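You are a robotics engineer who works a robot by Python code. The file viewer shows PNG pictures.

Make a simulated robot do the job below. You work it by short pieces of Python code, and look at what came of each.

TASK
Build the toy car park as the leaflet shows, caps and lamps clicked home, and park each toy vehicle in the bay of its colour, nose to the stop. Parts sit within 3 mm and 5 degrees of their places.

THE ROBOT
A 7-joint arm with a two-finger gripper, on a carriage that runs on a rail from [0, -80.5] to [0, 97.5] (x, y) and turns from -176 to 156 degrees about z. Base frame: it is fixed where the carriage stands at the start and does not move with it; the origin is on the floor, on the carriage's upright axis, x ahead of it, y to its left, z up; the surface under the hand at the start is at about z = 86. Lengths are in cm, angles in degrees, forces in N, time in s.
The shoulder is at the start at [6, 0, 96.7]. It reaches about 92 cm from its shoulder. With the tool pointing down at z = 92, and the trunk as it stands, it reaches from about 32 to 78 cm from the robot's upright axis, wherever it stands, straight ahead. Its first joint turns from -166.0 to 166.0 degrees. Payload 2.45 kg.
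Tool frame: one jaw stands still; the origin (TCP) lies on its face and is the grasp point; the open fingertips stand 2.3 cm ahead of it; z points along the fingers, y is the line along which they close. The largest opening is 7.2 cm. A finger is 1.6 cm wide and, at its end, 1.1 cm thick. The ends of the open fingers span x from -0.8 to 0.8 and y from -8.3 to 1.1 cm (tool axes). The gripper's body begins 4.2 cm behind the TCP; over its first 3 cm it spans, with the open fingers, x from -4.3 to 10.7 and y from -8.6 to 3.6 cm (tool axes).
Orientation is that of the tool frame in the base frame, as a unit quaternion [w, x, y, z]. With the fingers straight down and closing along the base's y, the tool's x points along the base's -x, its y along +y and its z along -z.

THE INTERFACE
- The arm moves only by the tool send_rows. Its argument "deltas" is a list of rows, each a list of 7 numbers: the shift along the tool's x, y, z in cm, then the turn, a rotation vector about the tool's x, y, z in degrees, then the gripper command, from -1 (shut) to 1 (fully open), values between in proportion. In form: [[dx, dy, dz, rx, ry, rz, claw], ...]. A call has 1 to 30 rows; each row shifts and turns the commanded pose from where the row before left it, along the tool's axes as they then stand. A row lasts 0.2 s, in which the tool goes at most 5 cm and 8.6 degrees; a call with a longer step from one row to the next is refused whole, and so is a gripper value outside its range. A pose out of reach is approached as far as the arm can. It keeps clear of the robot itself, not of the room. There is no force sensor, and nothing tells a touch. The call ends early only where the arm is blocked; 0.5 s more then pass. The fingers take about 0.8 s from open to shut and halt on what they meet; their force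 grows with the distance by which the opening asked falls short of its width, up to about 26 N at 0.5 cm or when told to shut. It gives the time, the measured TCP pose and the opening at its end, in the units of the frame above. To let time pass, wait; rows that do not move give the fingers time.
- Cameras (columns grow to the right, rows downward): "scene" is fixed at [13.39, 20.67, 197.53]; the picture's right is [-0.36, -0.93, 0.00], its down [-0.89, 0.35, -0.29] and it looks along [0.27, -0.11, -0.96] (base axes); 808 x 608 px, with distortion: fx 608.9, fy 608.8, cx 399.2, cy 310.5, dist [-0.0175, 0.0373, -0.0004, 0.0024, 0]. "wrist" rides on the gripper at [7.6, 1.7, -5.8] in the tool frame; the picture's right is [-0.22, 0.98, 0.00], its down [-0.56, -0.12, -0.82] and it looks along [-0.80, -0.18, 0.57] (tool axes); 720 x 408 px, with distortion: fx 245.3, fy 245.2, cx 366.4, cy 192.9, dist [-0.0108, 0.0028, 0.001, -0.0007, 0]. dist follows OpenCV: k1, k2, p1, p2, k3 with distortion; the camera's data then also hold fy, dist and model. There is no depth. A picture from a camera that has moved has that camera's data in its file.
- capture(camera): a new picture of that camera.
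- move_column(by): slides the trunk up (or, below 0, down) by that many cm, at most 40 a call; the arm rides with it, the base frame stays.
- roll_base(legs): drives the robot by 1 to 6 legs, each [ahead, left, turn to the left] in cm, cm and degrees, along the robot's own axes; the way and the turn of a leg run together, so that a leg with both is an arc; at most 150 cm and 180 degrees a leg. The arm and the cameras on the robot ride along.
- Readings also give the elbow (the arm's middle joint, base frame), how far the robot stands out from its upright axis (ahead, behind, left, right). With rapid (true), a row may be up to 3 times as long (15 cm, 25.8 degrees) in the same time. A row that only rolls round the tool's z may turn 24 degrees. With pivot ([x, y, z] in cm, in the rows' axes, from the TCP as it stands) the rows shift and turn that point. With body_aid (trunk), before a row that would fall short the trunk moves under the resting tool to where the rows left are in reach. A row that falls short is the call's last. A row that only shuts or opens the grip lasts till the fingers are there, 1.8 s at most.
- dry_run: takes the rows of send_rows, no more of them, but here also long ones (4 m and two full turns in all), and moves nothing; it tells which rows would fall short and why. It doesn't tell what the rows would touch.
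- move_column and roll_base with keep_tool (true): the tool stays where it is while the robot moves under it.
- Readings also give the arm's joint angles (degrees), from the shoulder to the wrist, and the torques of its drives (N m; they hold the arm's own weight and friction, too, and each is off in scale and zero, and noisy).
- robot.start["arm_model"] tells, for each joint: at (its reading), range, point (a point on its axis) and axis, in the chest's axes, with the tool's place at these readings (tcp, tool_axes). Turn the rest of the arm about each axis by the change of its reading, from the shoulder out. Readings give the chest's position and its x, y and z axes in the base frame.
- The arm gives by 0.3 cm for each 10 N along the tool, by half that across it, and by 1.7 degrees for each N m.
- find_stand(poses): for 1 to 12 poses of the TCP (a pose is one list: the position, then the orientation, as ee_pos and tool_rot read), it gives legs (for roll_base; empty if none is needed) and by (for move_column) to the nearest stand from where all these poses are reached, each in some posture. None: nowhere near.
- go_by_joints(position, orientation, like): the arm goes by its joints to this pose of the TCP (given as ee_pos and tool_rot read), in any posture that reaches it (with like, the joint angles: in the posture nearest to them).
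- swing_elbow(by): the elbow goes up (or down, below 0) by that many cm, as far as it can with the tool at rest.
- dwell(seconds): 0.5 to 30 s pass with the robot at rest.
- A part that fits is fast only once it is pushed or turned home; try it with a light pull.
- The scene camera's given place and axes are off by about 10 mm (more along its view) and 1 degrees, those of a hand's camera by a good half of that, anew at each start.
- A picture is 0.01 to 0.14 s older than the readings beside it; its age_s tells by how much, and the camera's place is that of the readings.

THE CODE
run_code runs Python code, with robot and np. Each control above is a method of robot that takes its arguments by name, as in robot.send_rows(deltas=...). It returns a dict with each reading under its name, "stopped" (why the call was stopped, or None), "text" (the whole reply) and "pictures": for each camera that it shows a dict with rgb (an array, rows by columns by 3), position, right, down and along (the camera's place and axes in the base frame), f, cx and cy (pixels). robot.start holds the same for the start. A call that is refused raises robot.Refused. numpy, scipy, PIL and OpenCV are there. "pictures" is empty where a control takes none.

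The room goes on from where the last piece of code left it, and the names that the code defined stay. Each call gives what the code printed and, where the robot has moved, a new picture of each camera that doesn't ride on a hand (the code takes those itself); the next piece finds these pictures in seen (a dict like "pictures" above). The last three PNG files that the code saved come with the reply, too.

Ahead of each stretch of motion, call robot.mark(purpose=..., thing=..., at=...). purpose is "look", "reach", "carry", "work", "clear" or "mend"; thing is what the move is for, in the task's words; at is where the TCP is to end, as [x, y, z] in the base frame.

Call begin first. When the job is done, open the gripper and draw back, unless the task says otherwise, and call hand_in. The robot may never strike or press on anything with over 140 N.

Request:
begin()

```text
The code runs in /workdir/runs/start0.
t: 0.0
ee_pos: [29.75, -27.04, 117.62]
tool_rot: [0.0, 0.0, 1.0, 0.0]
gripper_width: 7.18
joint angles: [47.7, -0.7, -1.0, 100.2, -29.2, 96.4, -77.9]
joint torques: [-0.7, -9.12, -0.5, -8.52, -0.17, -0.23, 0.02]
elbow: [7.99, -2.39, 137.4]
trunk travel left (down, up): [-45.0, 14.0]
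robot x, y, heading: [-0.26, 0.3, -0.0]
stands out: [35.6, 22.8, 118.5, 101.5]
chest position: [0.04, -0.01, 96.8]
chest axes: [[1.0, 0.0, 0.0], [0.0, 1.0, 0.0], [0.0, 0.0, 1.0]]
at 0 s; pictures: scene
```

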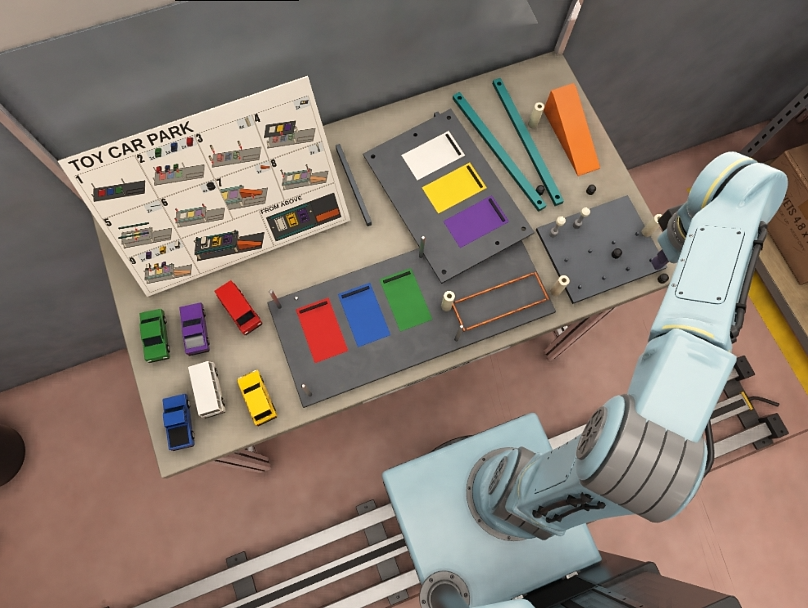

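```python
import cv2, json
from PIL import Image
print(robot.start.keys())
for k,v in robot.start.items():
    if k not in('pictures',): print(k, v)
p=robot.start['pictures']
for k in p: print(k,{a:b for a,b in p[k].items() if a!='rgb'})
s=robot.capture(camera='scene'); w=robot.capture(camera='wrist')
print(s.keys())
S=s['pictures']['scene']; W=w['pictures']['wrist']
print({a:b for a,b in W.items() if a!='rgb'})
def crop(rgb,box,sc,name):
    x0,y0,x1,y1=box
    im=cv2.resize(rgb[y0:y1,x0:x1],None,fx=sc,fy=sc,interpolation=cv2.INTER_CUBIC)
    Image.fromarray(im).save(name)
crop(S['rgb'],(50,60,360,310),5,'a.png')
crop(S['rgb'],(330,50,700,340),4,'b.png')
crop(W['rgb'],(0,0,720,408),2,'c.png')
```

```text
dict_keys(['stopped', 'text', 't', 'ee_pos', 'tool_rot', 'gripper_width', 'joint angles', 'joint torques', 'elbow', 'trunk travel left (down, up)', 'robot x, y, heading', 'stands out', 'chest position', 'chest axes', 'pictures', 'arm_model'])
stopped None
text t: 0.0
ee_pos: [29.75, -27.04, 117.62]
tool_rot: [0.0, 0.0, 1.0, 0.0]
gripper_width: 7.18
joint angles: [47.7, -0.7, -1.0, 100.2, -29.2, 96.4, -77.9]
joint torques: [-0.7, -9.12, -0.5, -8.52, -0.17, -0.23, 0.02]
elbow: [7.99, -2.39, 137.4]
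trunk travel left (down, up): [-45.0, 14.0]
robot x, y, heading: [-0.26, 0.3, -0.0]
stands out: [35.6, 22.8, 118.5, 101.5]
chest position: [0.04, -0.01, 96.8]
chest axes: [[1.0, 0.0, 0.0], [0.0, 1.0, 0.0], [0.0, 0.0, 1.0]]
t 0.0
ee_pos [29.75, -27.04, 117.62]
tool_rot [0.0, 0.0, 1.0, 0.0]
gripper_width 7.18
joint angles [47.7, -0.7, -1.0, 100.2, -29.2, 96.4, -77.9]
joint torques [-0.7, -9.12, -0.5, -8.52, -0.17, -0.23, 0.02]
elbow [7.99, -2.39, 137.4]
trunk travel left (down, up) [-45.0, 14.0]
robot x, y, heading [-0.26, 0.3, -0.0]
stands out [35.6, 22.8, 118.5, 101.5]
chest position [0.04, -0.01, 96.8]
chest axes [[1.0, 0.0, 0.0], [0.0, 1.0, 0.0], [0.0, 0.0, 1.0]]
arm_model {'at': [47.68, -0.66, -1.01, 100.23, -29.25, 96.43, -77.93], 'range': [[-164.0, 164.0], [-84.0, 118.0], [-147.0, 147.0], [2.0, 147.0], [-164.0, 164.0], [-164.0, 164.0], [-172.0, 172.0]], 'point': [[6.0, 0.0, -16.84], [6.0, 0.0, 0.0], [5.91, 0.11, 12.18], [8.21, -2.53, 40.63], [15.38, -10.69, 42.68], [29.73, -27.01, 39.02], [29.73, -27.01, 32.02]], 'axis': [[0.0, 0.0, -1.0], [0.7394, 0.6732, 0.0], [-0.0078, 0.0086, 0.9999], [0.7512, 0.6601, 0.0002], [0.6509, -0.7408, -0.1662], [0.8468, 0.1811, -0.5002], [0.0, 0.0, -1.0]], 'slides': [False, False, False, False, False, False, False], 'tcp': [29.73, -27.01, 20.86], 'tool_axes': [[-1.0, 0.0, 0.0], [0.0, 1.0, 0.0], [0.0, 0.0, -1.0]]}
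scene {'position': array([ 13.39,  20.67, 197.53]), 'right': array([-0.3615, -0.9324,  0.    ]), 'down': array([-0.8918,  0.3458, -0.2918]), 'along': array([ 0.2721, -0.1055, -0.9565]), 'f': 608.9, 'cx': 399.2, 'cy': 310.5, 'fy': 608.8, 'dist': array([-0.0175,  0.0373, -0.0004,  0.0024,  0.    ]), 'model': 'radial', 'age_s': 0.03}
wrist {'position': array([ 22.24, -25.3 , 123.41]), 'right': array([ 2.190e-01,  9.757e-01, -2.000e-04]), 'down': array([ 0.5598, -0.1255,  0.8191]), 'along': array([ 0.7992, -0.1794, -0.5737]), 'f': 245.3, 'cx': 366.4, 'cy': 192.9, 'fy': 245.2, 'dist': array([-0.0108,  0.0028,  0.001 , -0.0007,  0.    ]), 'model': 'radial', 'age_s': 0.023}
dict_keys(['stopped', 'text', 'taken', 'pictures'])
{'position': array([ 22.24, -25.3 , 123.41]), 'right': array([ 2.190e-01,  9.757e-01, -2.000e-04]), 'down': array([ 0.5598, -0.1255,  0.8191]), 'along': array([ 0.7992, -0.1794, -0.5737]), 'f': 245.3, 'cx': 366.4, 'cy': 192.9, 'fy': 245.2, 'dist': array([-0.0108,  0.0028,  0.001 , -0.0007,  0.    ]), 'model': 'radial', 'age_s': 0.023}
at 0 s; pictures: a.png, b.png, c.png
```

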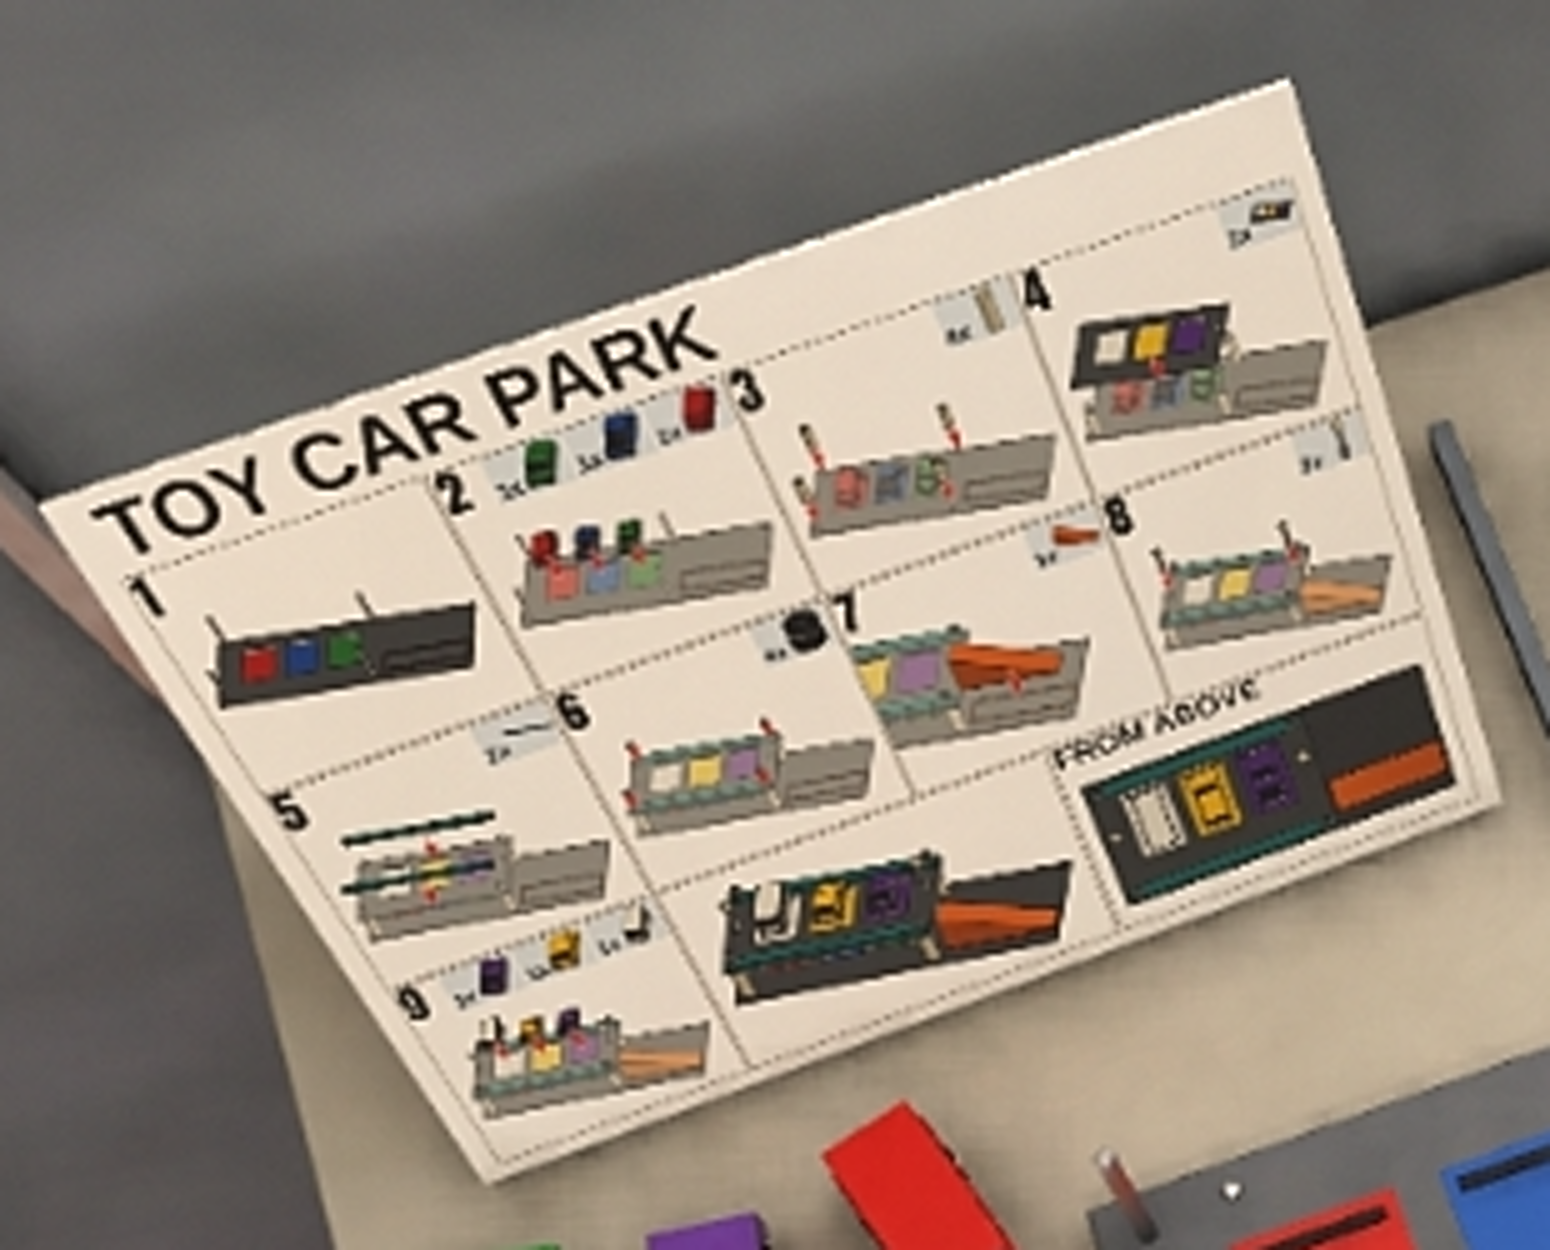

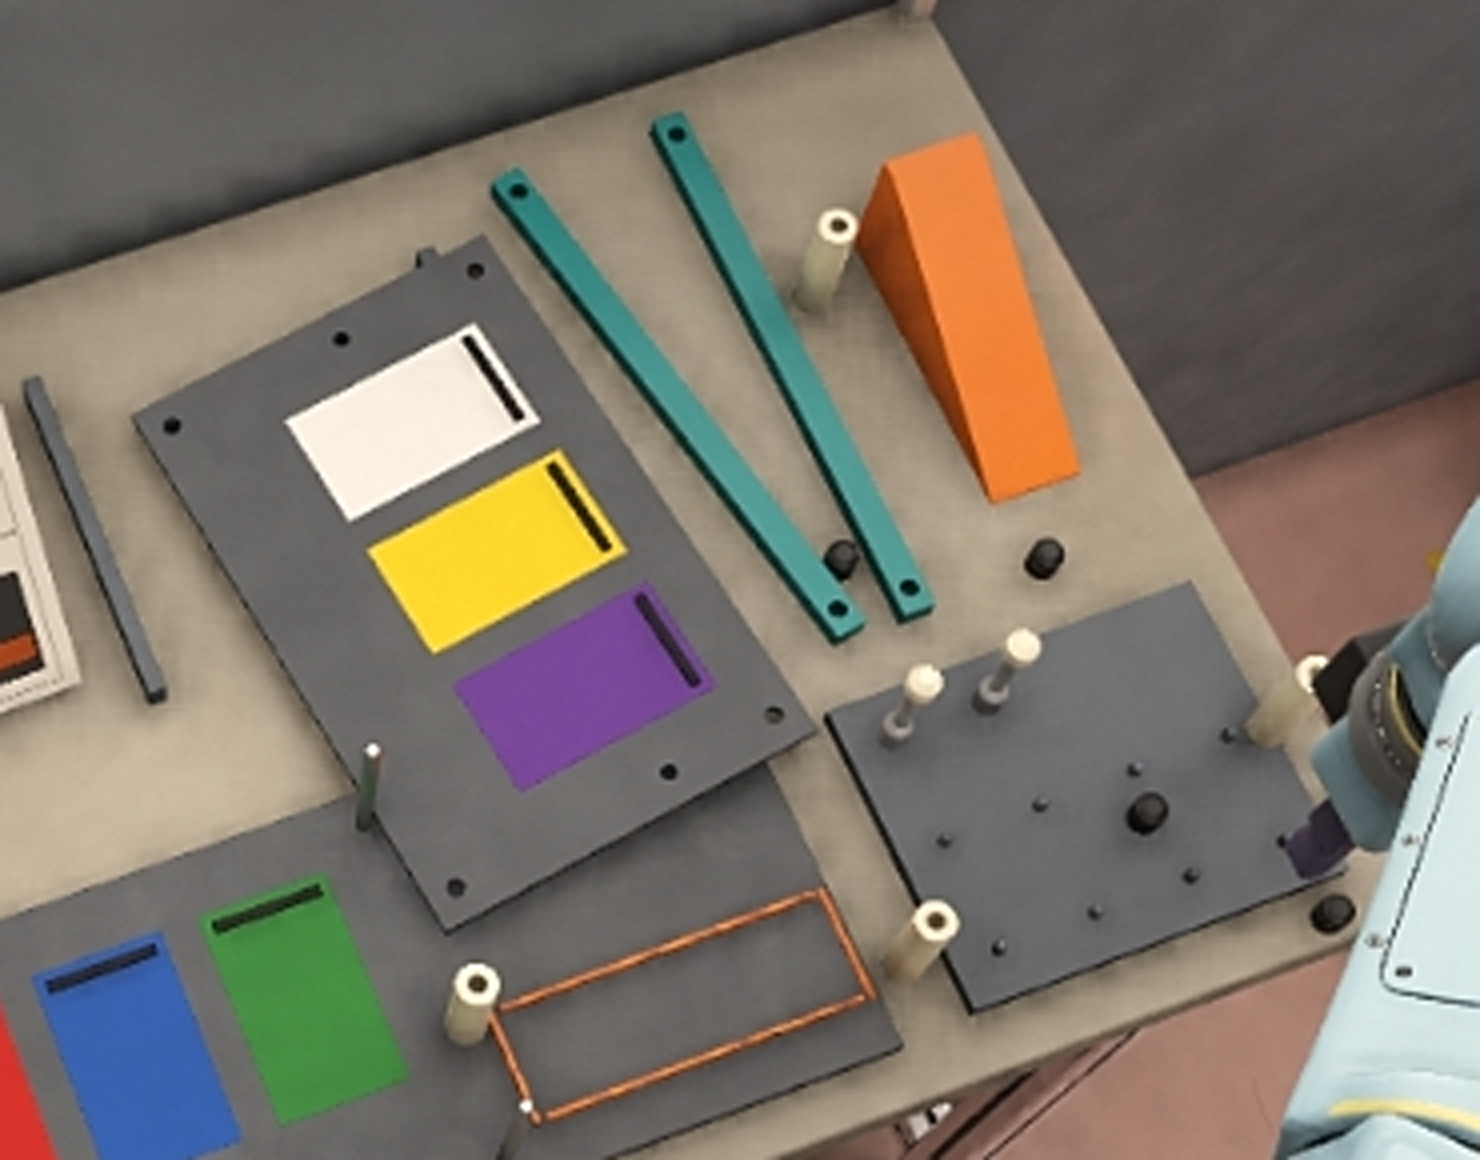

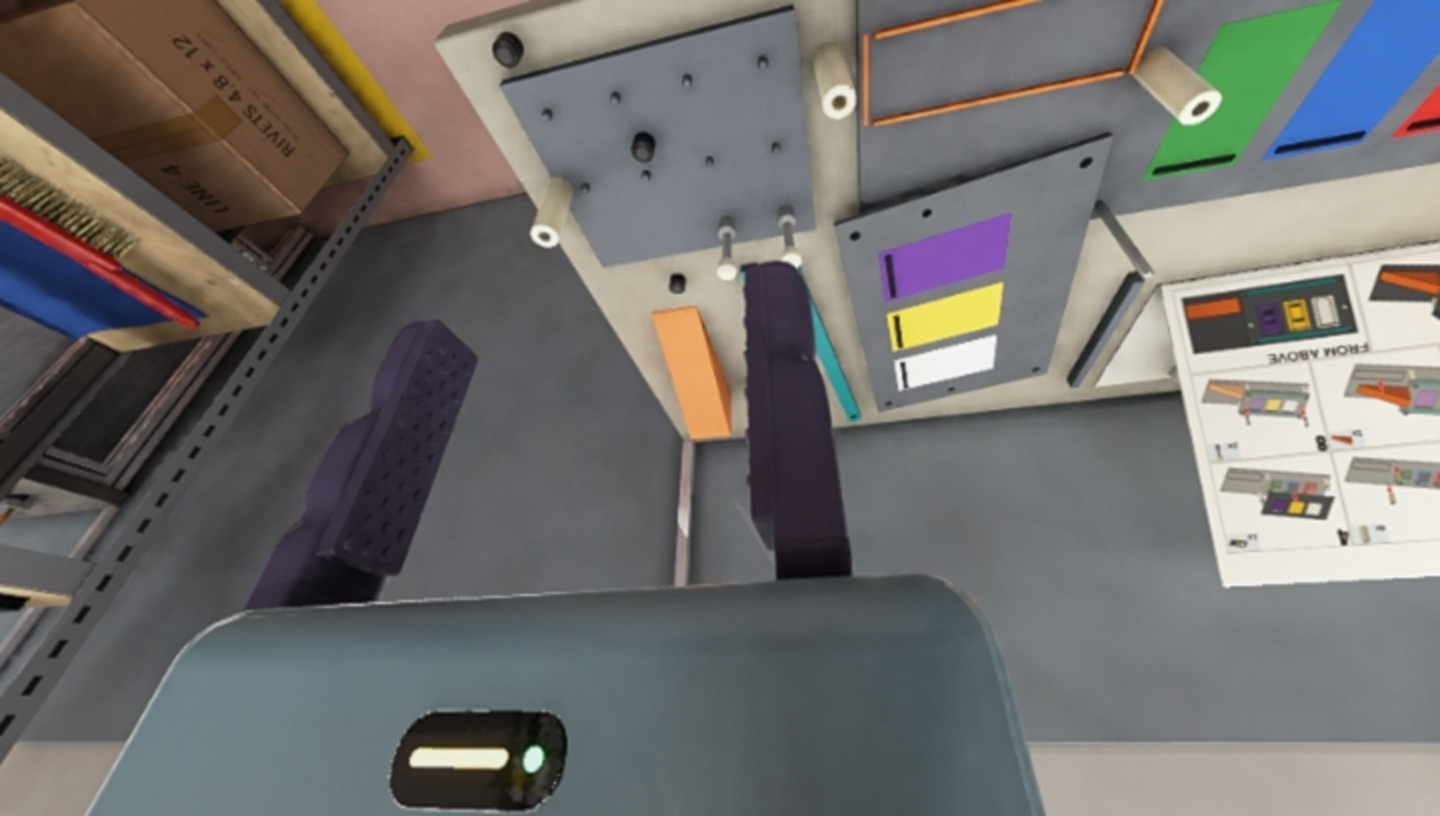

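```python
def cap(cam,n=6):
    ims=[];P=None
    for i in range(n):
        P=robot.capture(camera=cam)['pictures'][cam]; ims.append(P['rgb'].astype(np.float32))
    P=dict(P); P['rgb']=np.clip(np.mean(ims,0)+0.5,0,255).astype(np.uint8); P['f32']=np.mean(ims,0)
    return P
S0=cap('scene',12); W0=cap('wrist',12)
def crop(P,box,sc,name,grid=10,gamma=1.0):
    rgb=P['rgb'] if isinstance(P,dict) else P
    x0,y0,x1,y1=box
    im=cv2.resize(rgb[y0:y1,x0:x1],None,fx=sc,fy=sc,interpolation=cv2.INTER_CUBIC)
    if gamma!=1: im=(255*(im/255.)**gamma).astype(np.uint8)
    im=np.ascontiguousarray(im)
    if grid:
        for x in range((x0//grid+1)*grid,x1,grid):
            X=int((x-x0+0.5)*sc); cv2.line(im,(X,0),(X,8),(255,255,0),1); 
            if (x//grid)%2==0: cv2.putText(im,str(x),(X-14,22),cv2.FONT_HERSHEY_SIMPLEX,0.45,(255,255,0),1)
        for y in range((y0//grid+1)*grid,y1,grid):
            Y=int((y-y0+0.5)*sc); cv2.line(im,(0,Y),(8,Y),(255,255,0),1)
            if (y//grid)%2==0: cv2.putText(im,str(y),(10,Y+5),cv2.FONT_HERSHEY_SIMPLEX,0.45,(255,255,0),1)
    if name: Image.fromarray(im).save(name)
    return im
crop(S0,(120,260,300,470),6,'a.png')
crop(S0,(250,220,580,420),5,'b.png')
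# rectify leaflet
src=np.float32([[58,160],[308,76],[350,220],[148,296]]); dst=np.float32([[0,0],[1600,0],[1600,1100],[0,1100]])
H=cv2.getPerspectiveTransform(src,dst)
Image.fromarray(cv2.warpPerspective(S0['rgb'],H,(1600,1100),flags=cv2.INTER_LANCZOS4)).save('c.png')
```

```text
at 0 s; pictures: a.png, b.png, c.png
```

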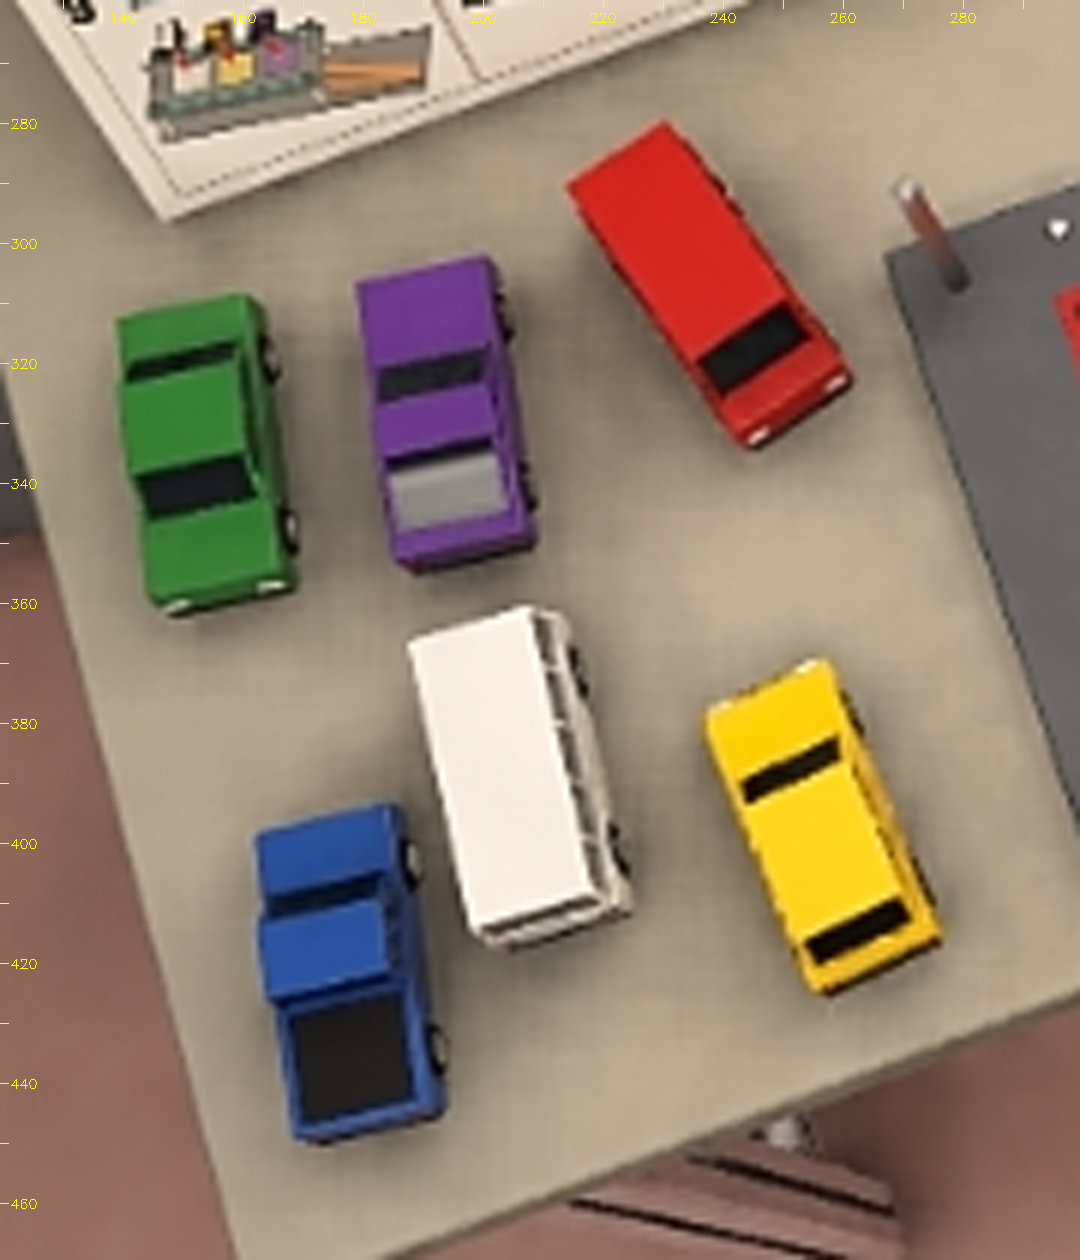

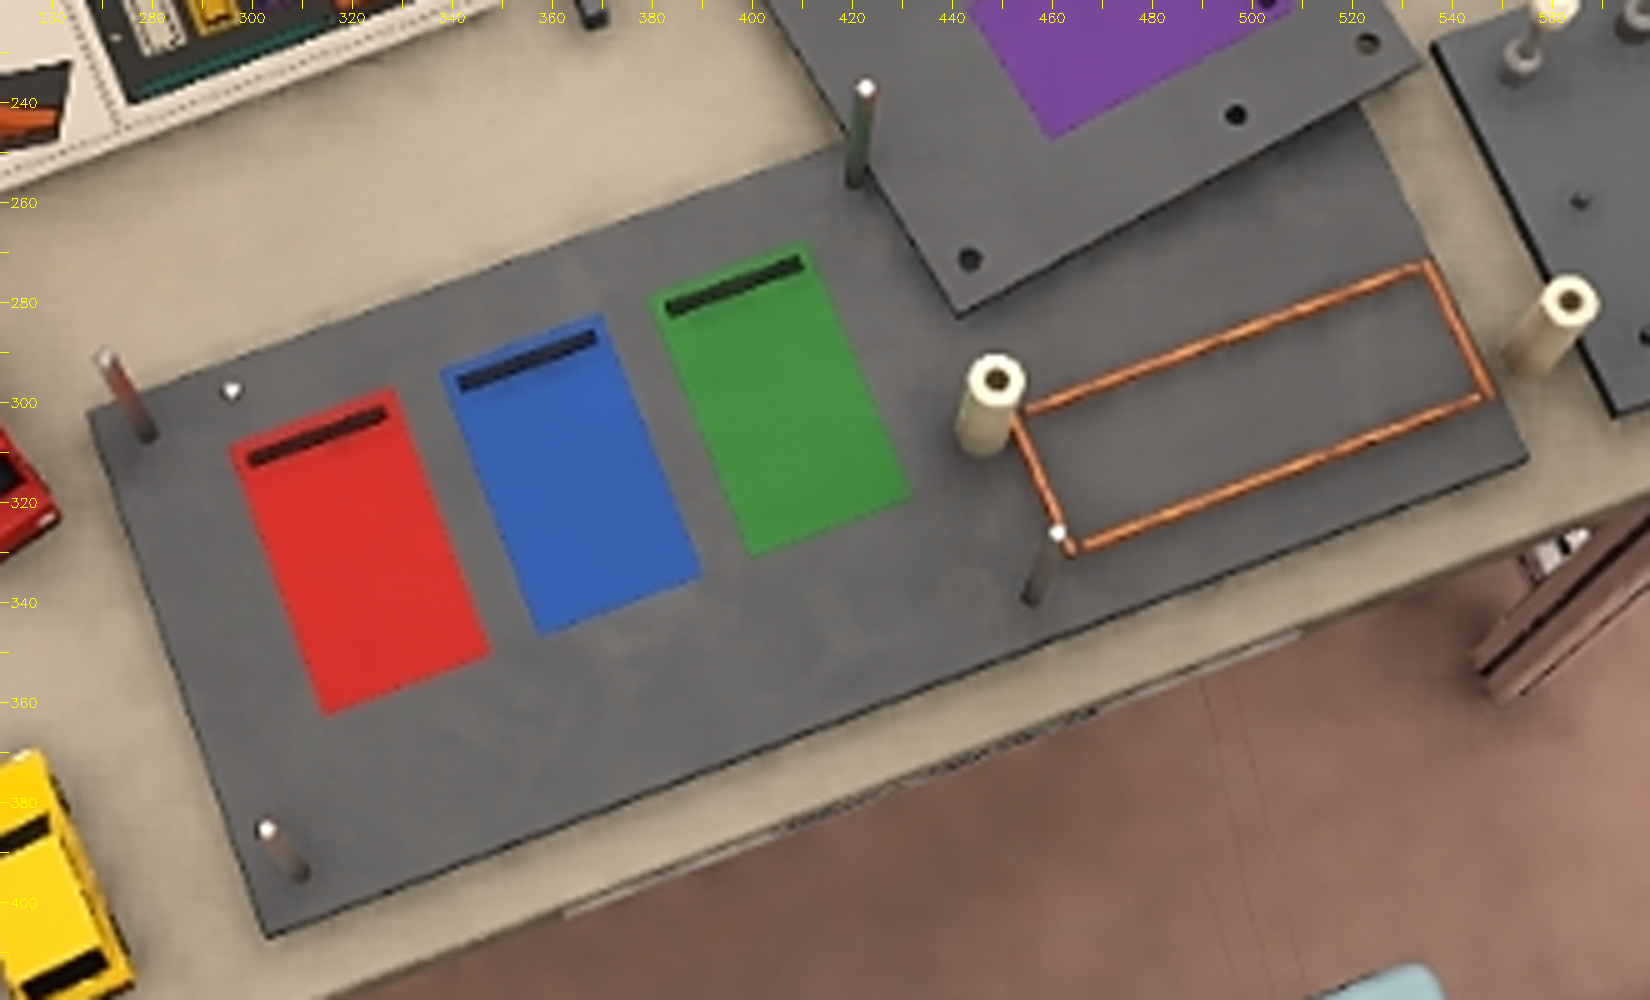

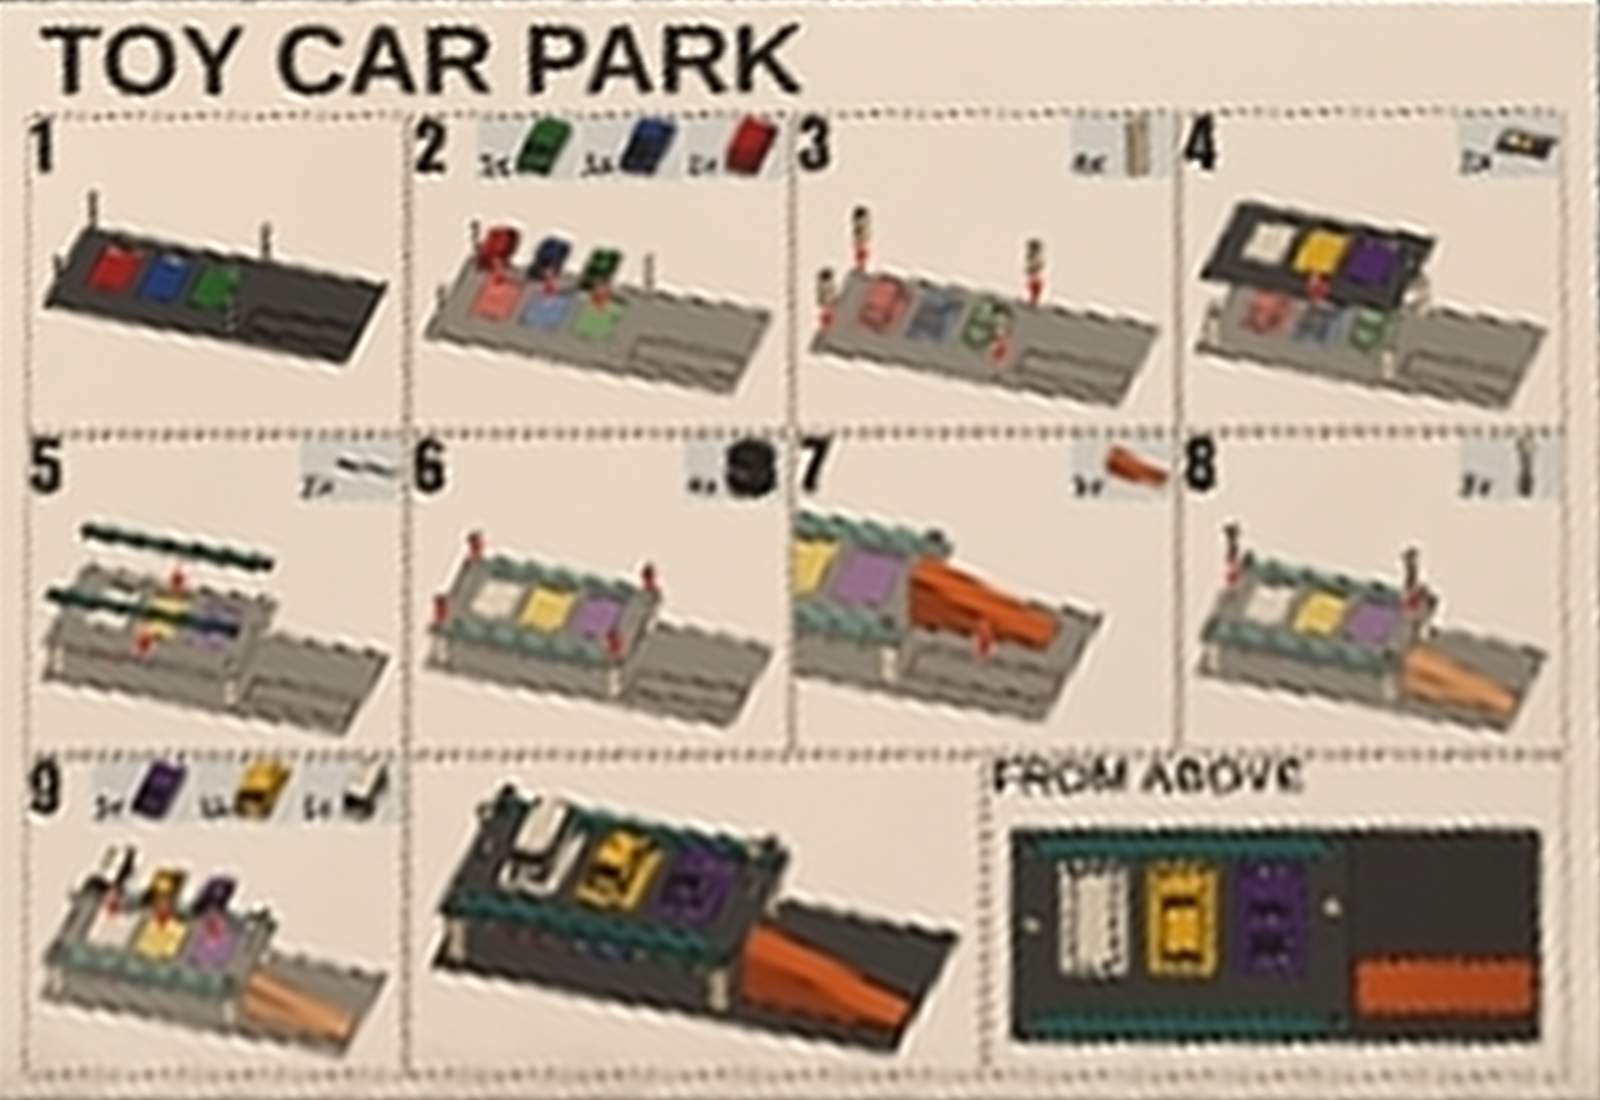

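```python
from scipy.spatial.transform import Rotation as Rot
from scipy.optimize import least_squares
def Kd(P): return np.array([[P['f'],0,P['cx']],[0,P['fy'],P['cy']],[0,0,1.]]),np.array(P['dist'],float)
def Rc(P):
    M=np.array([P['right'],P['down'],P['along']],float).T
    u,_,vt=np.linalg.svd(M); return u@vt
def proj(P,X):
    X=np.asarray(X,float); sh=X.shape[:-1]; X=X.reshape(-1,3)
    c=(X-P['position'])@Rc(P); x=c[:,0]/c[:,2]; y=c[:,1]/c[:,2]
    k1,k2,p1,p2,k3=P['dist']; r2=x*x+y*y; g=1+k1*r2+k2*r2**2+k3*r2**3
    xd=x*g+2*p1*x*y+p2*(r2+2*x*x); yd=y*g+p1*(r2+2*y*y)+2*p2*x*y
    out=np.stack([P['f']*xd+P['cx'],P['fy']*yd+P['cy']],1); out[c[:,2]<=0]=-1e4
    return out.reshape(sh+(2,))
def ray(P,uv):
    K,d=Kd(P); uv=np.asarray(uv,float); sh=uv.shape[:-1]
    n=cv2.undistortPointsIter(uv.reshape(-1,1,2),K,d,None,None,(3,50,1e-10)).reshape(-1,2)
    r=np.c_[n,np.ones(len(n))]@Rc(P).T; r/=np.linalg.norm(r,axis=1)[:,None]
    return r.reshape(sh+(3,))
def onz(P,uv,z):
    r=ray(P,uv); t=(z-P['position'][2])/r[...,2]
    return P['position']+r*t[...,None]
def tri(obs):
    A=np.zeros((3,3));b=np.zeros(3)
    for P,uv in obs:
        r=ray(P,uv); M=np.eye(3)-np.outer(r,r); A+=M; b+=M@P['position']
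    X=np.linalg.solve(A,b)
    X=least_squares(lambda X:np.concatenate([proj(P,X)-uv for P,uv in obs]),X).x
    return X,[np.round(proj(P,X)-uv,1) for P,uv in obs]
def ortho(P,z,xr,yr,sc,name=None,grid=2,gamma=1.0):
    # picture: up = +x, left = +y
    xs=xr[1]-(np.arange(int((xr[1]-xr[0])*sc))+.5)/sc; ys=yr[1]-(np.arange(int((yr[1]-yr[0])*sc))+.5)/sc
    Y,X=np.meshgrid(ys,xs); uv=proj(P,np.stack([X,Y,np.full_like(X,z)],-1)).astype(np.float32)
    im=cv2.remap(P['rgb'],uv[...,0],uv[...,1],cv2.INTER_CUBIC)
    if gamma!=1: im=(255*(im/255.)**gamma).astype(np.uint8)
    if grid:
        for x in np.arange(np.ceil(xr[0]/grid)*grid,xr[1],grid):
            v=int((xr[1]-x)*sc); cv2.line(im,(0,v),(10,v),(255,255,0),1); cv2.putText(im,'%g'%x,(12,v+4),0,0.45,(255,255,0),1)
        for y in np.arange(np.ceil(yr[0]/grid)*grid,yr[1],grid):
            u=int((yr[1]-y)*sc); cv2.line(im,(u,0),(u,10),(255,255,0),1); cv2.putText(im,'%g'%y,(u-10,24),0,0.45,(255,255,0),1)
    if name: Image.fromarray(im).save(name)
    return im
np.set_printoptions(precision=2,suppress=True,linewidth=150)
ortho(S0,86,(20,85),(-40,62),16,'a.png',5)
ortho(W0,86,(20,85),(-40,62),16,'b.png',5)
crop(W0,(200,0,620,230),4,'c.png')
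```

```text
at 0 s; pictures: a.png, b.png, c.png
```

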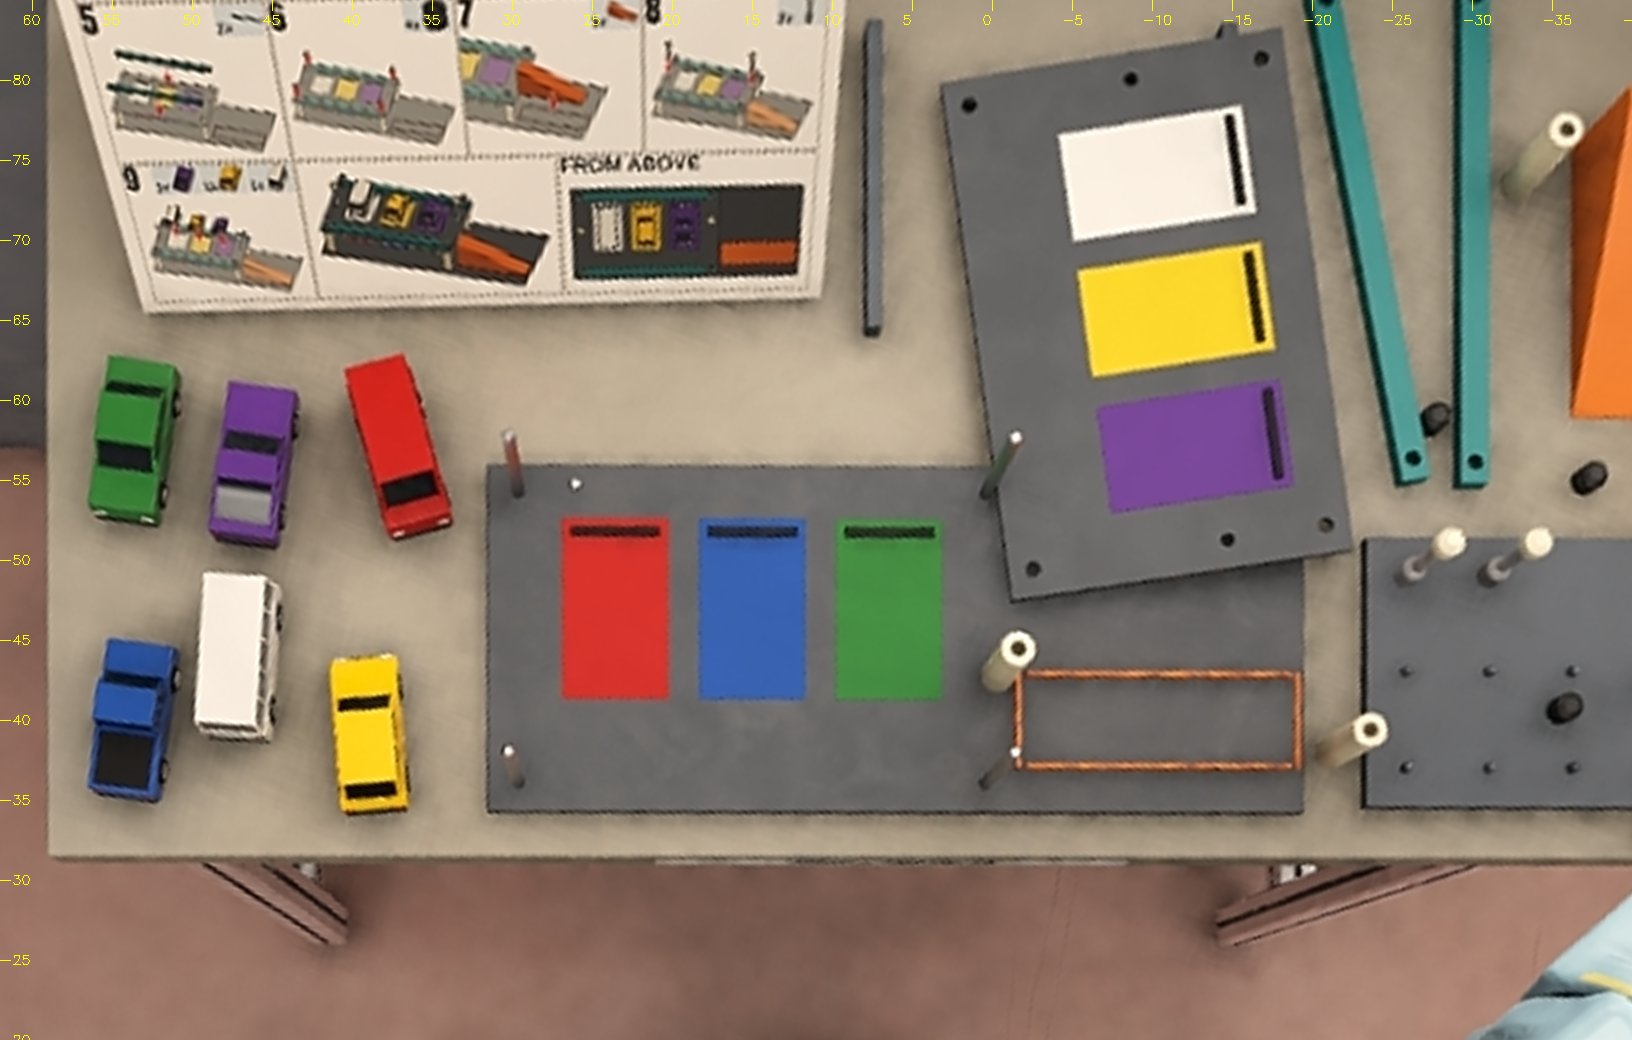

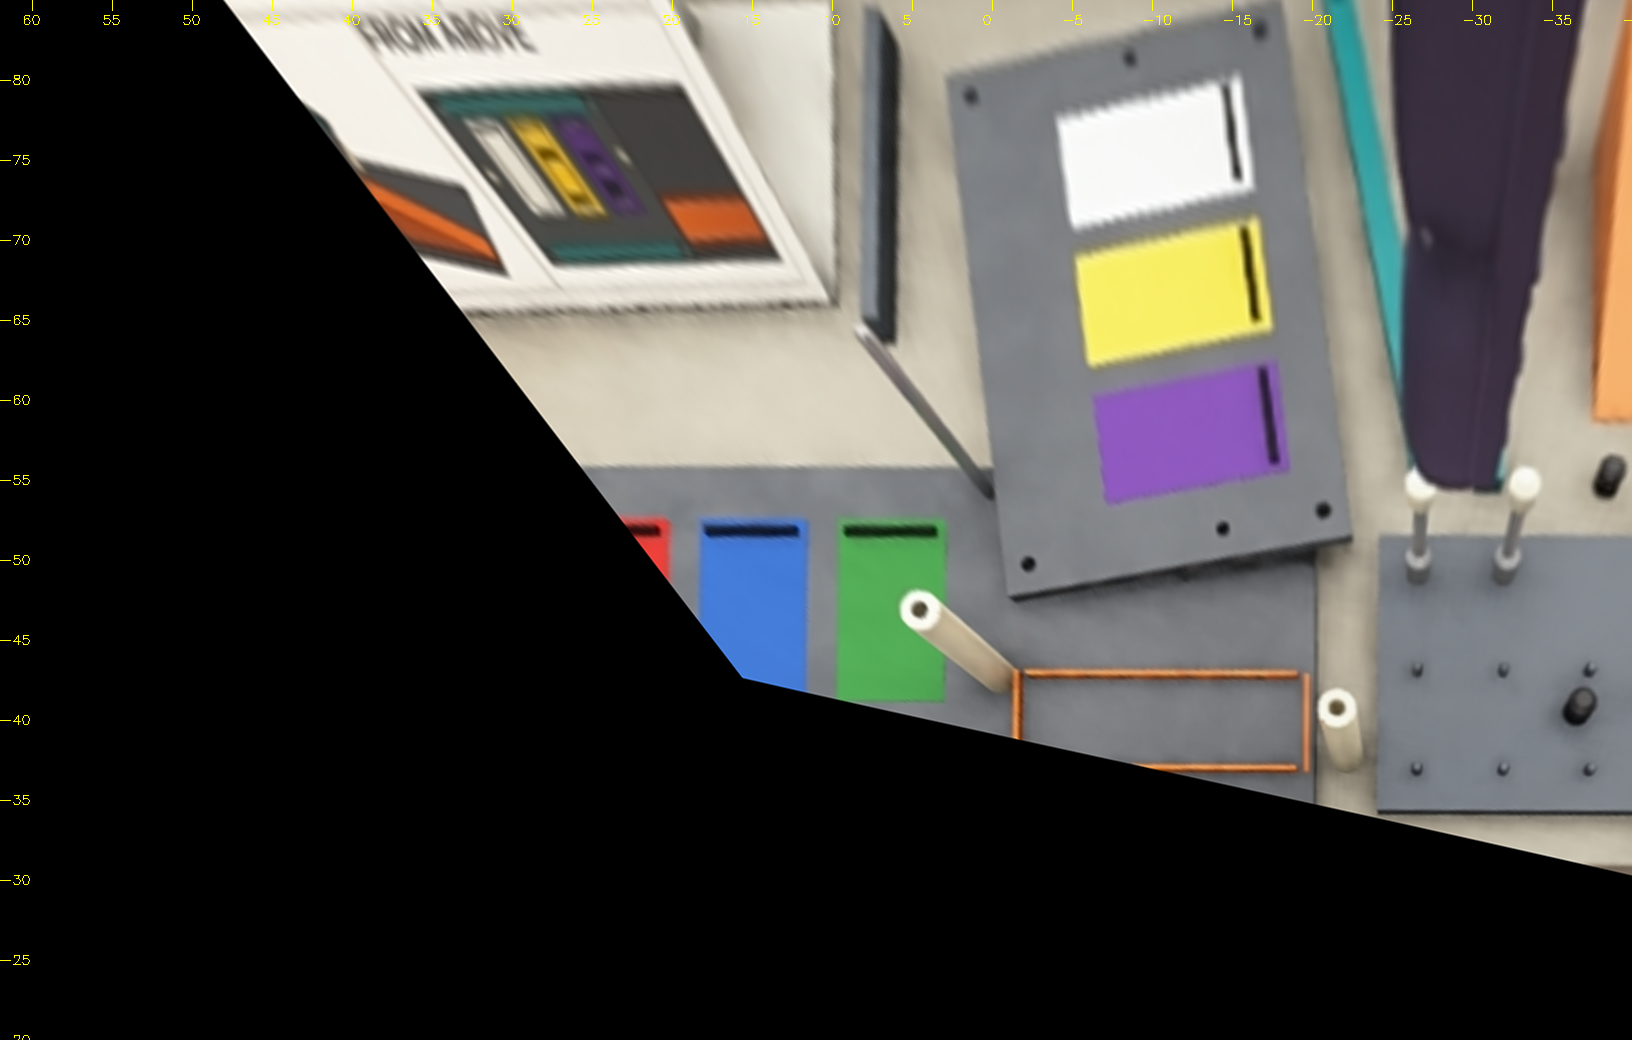

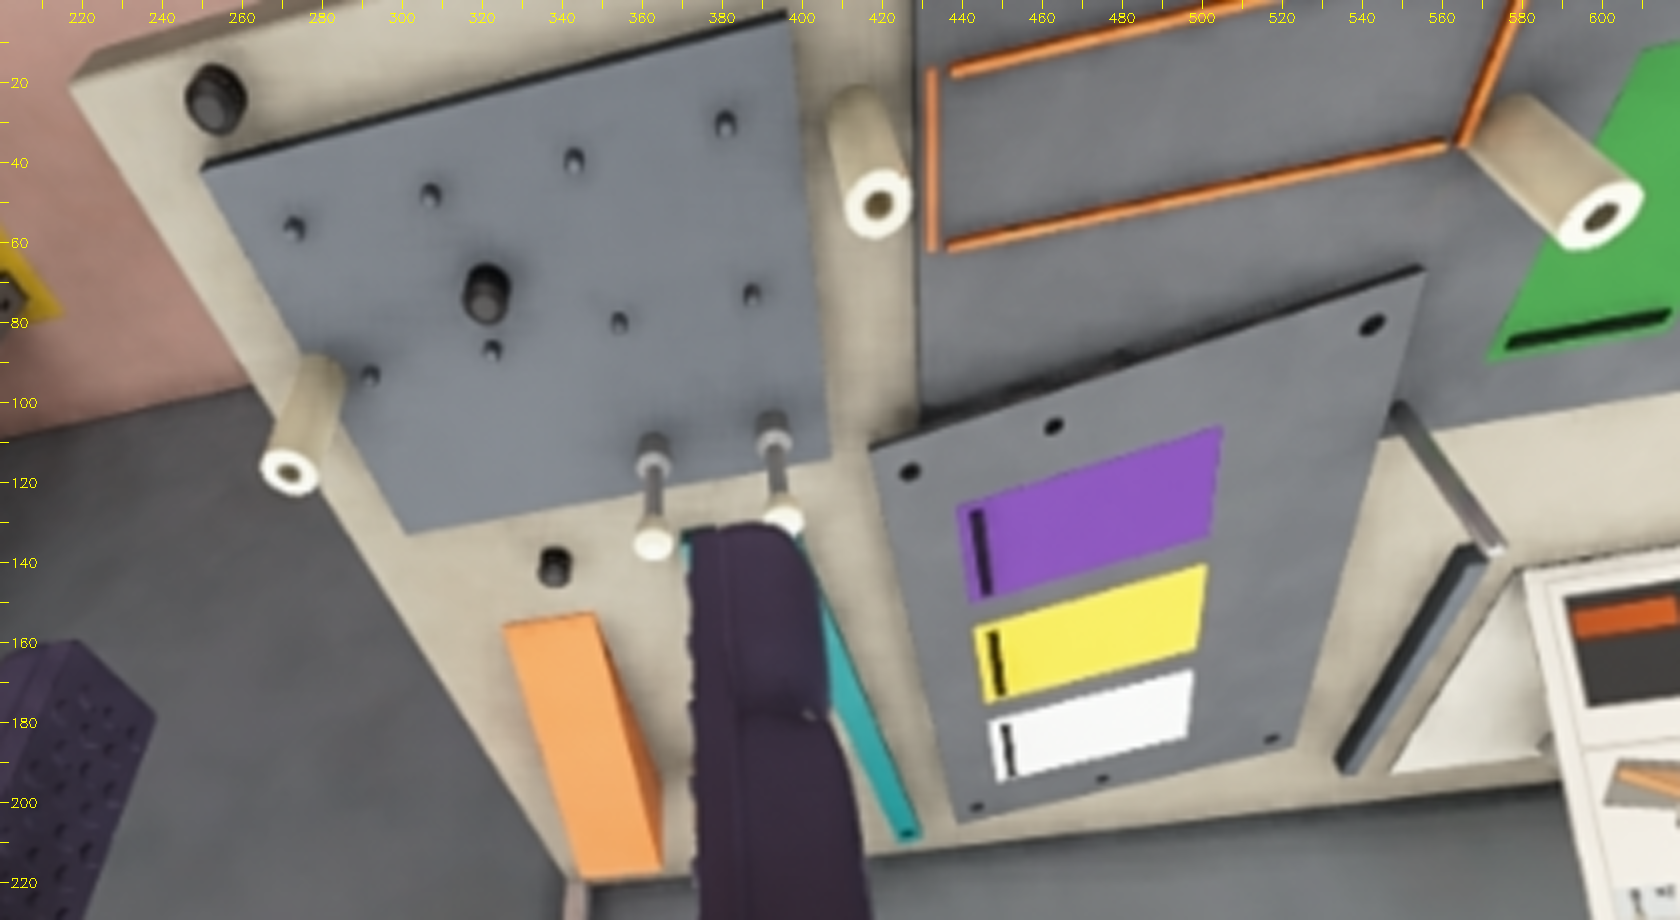

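```python
crop(S0,(350,60,570,300),6,'a.png')
crop(S0,(510,70,700,320),6,'b.png')
crop(W0,(400,0,720,300),5,'c.png')
```

```text
at 0 s; pictures: a.png, b.png, c.png
```

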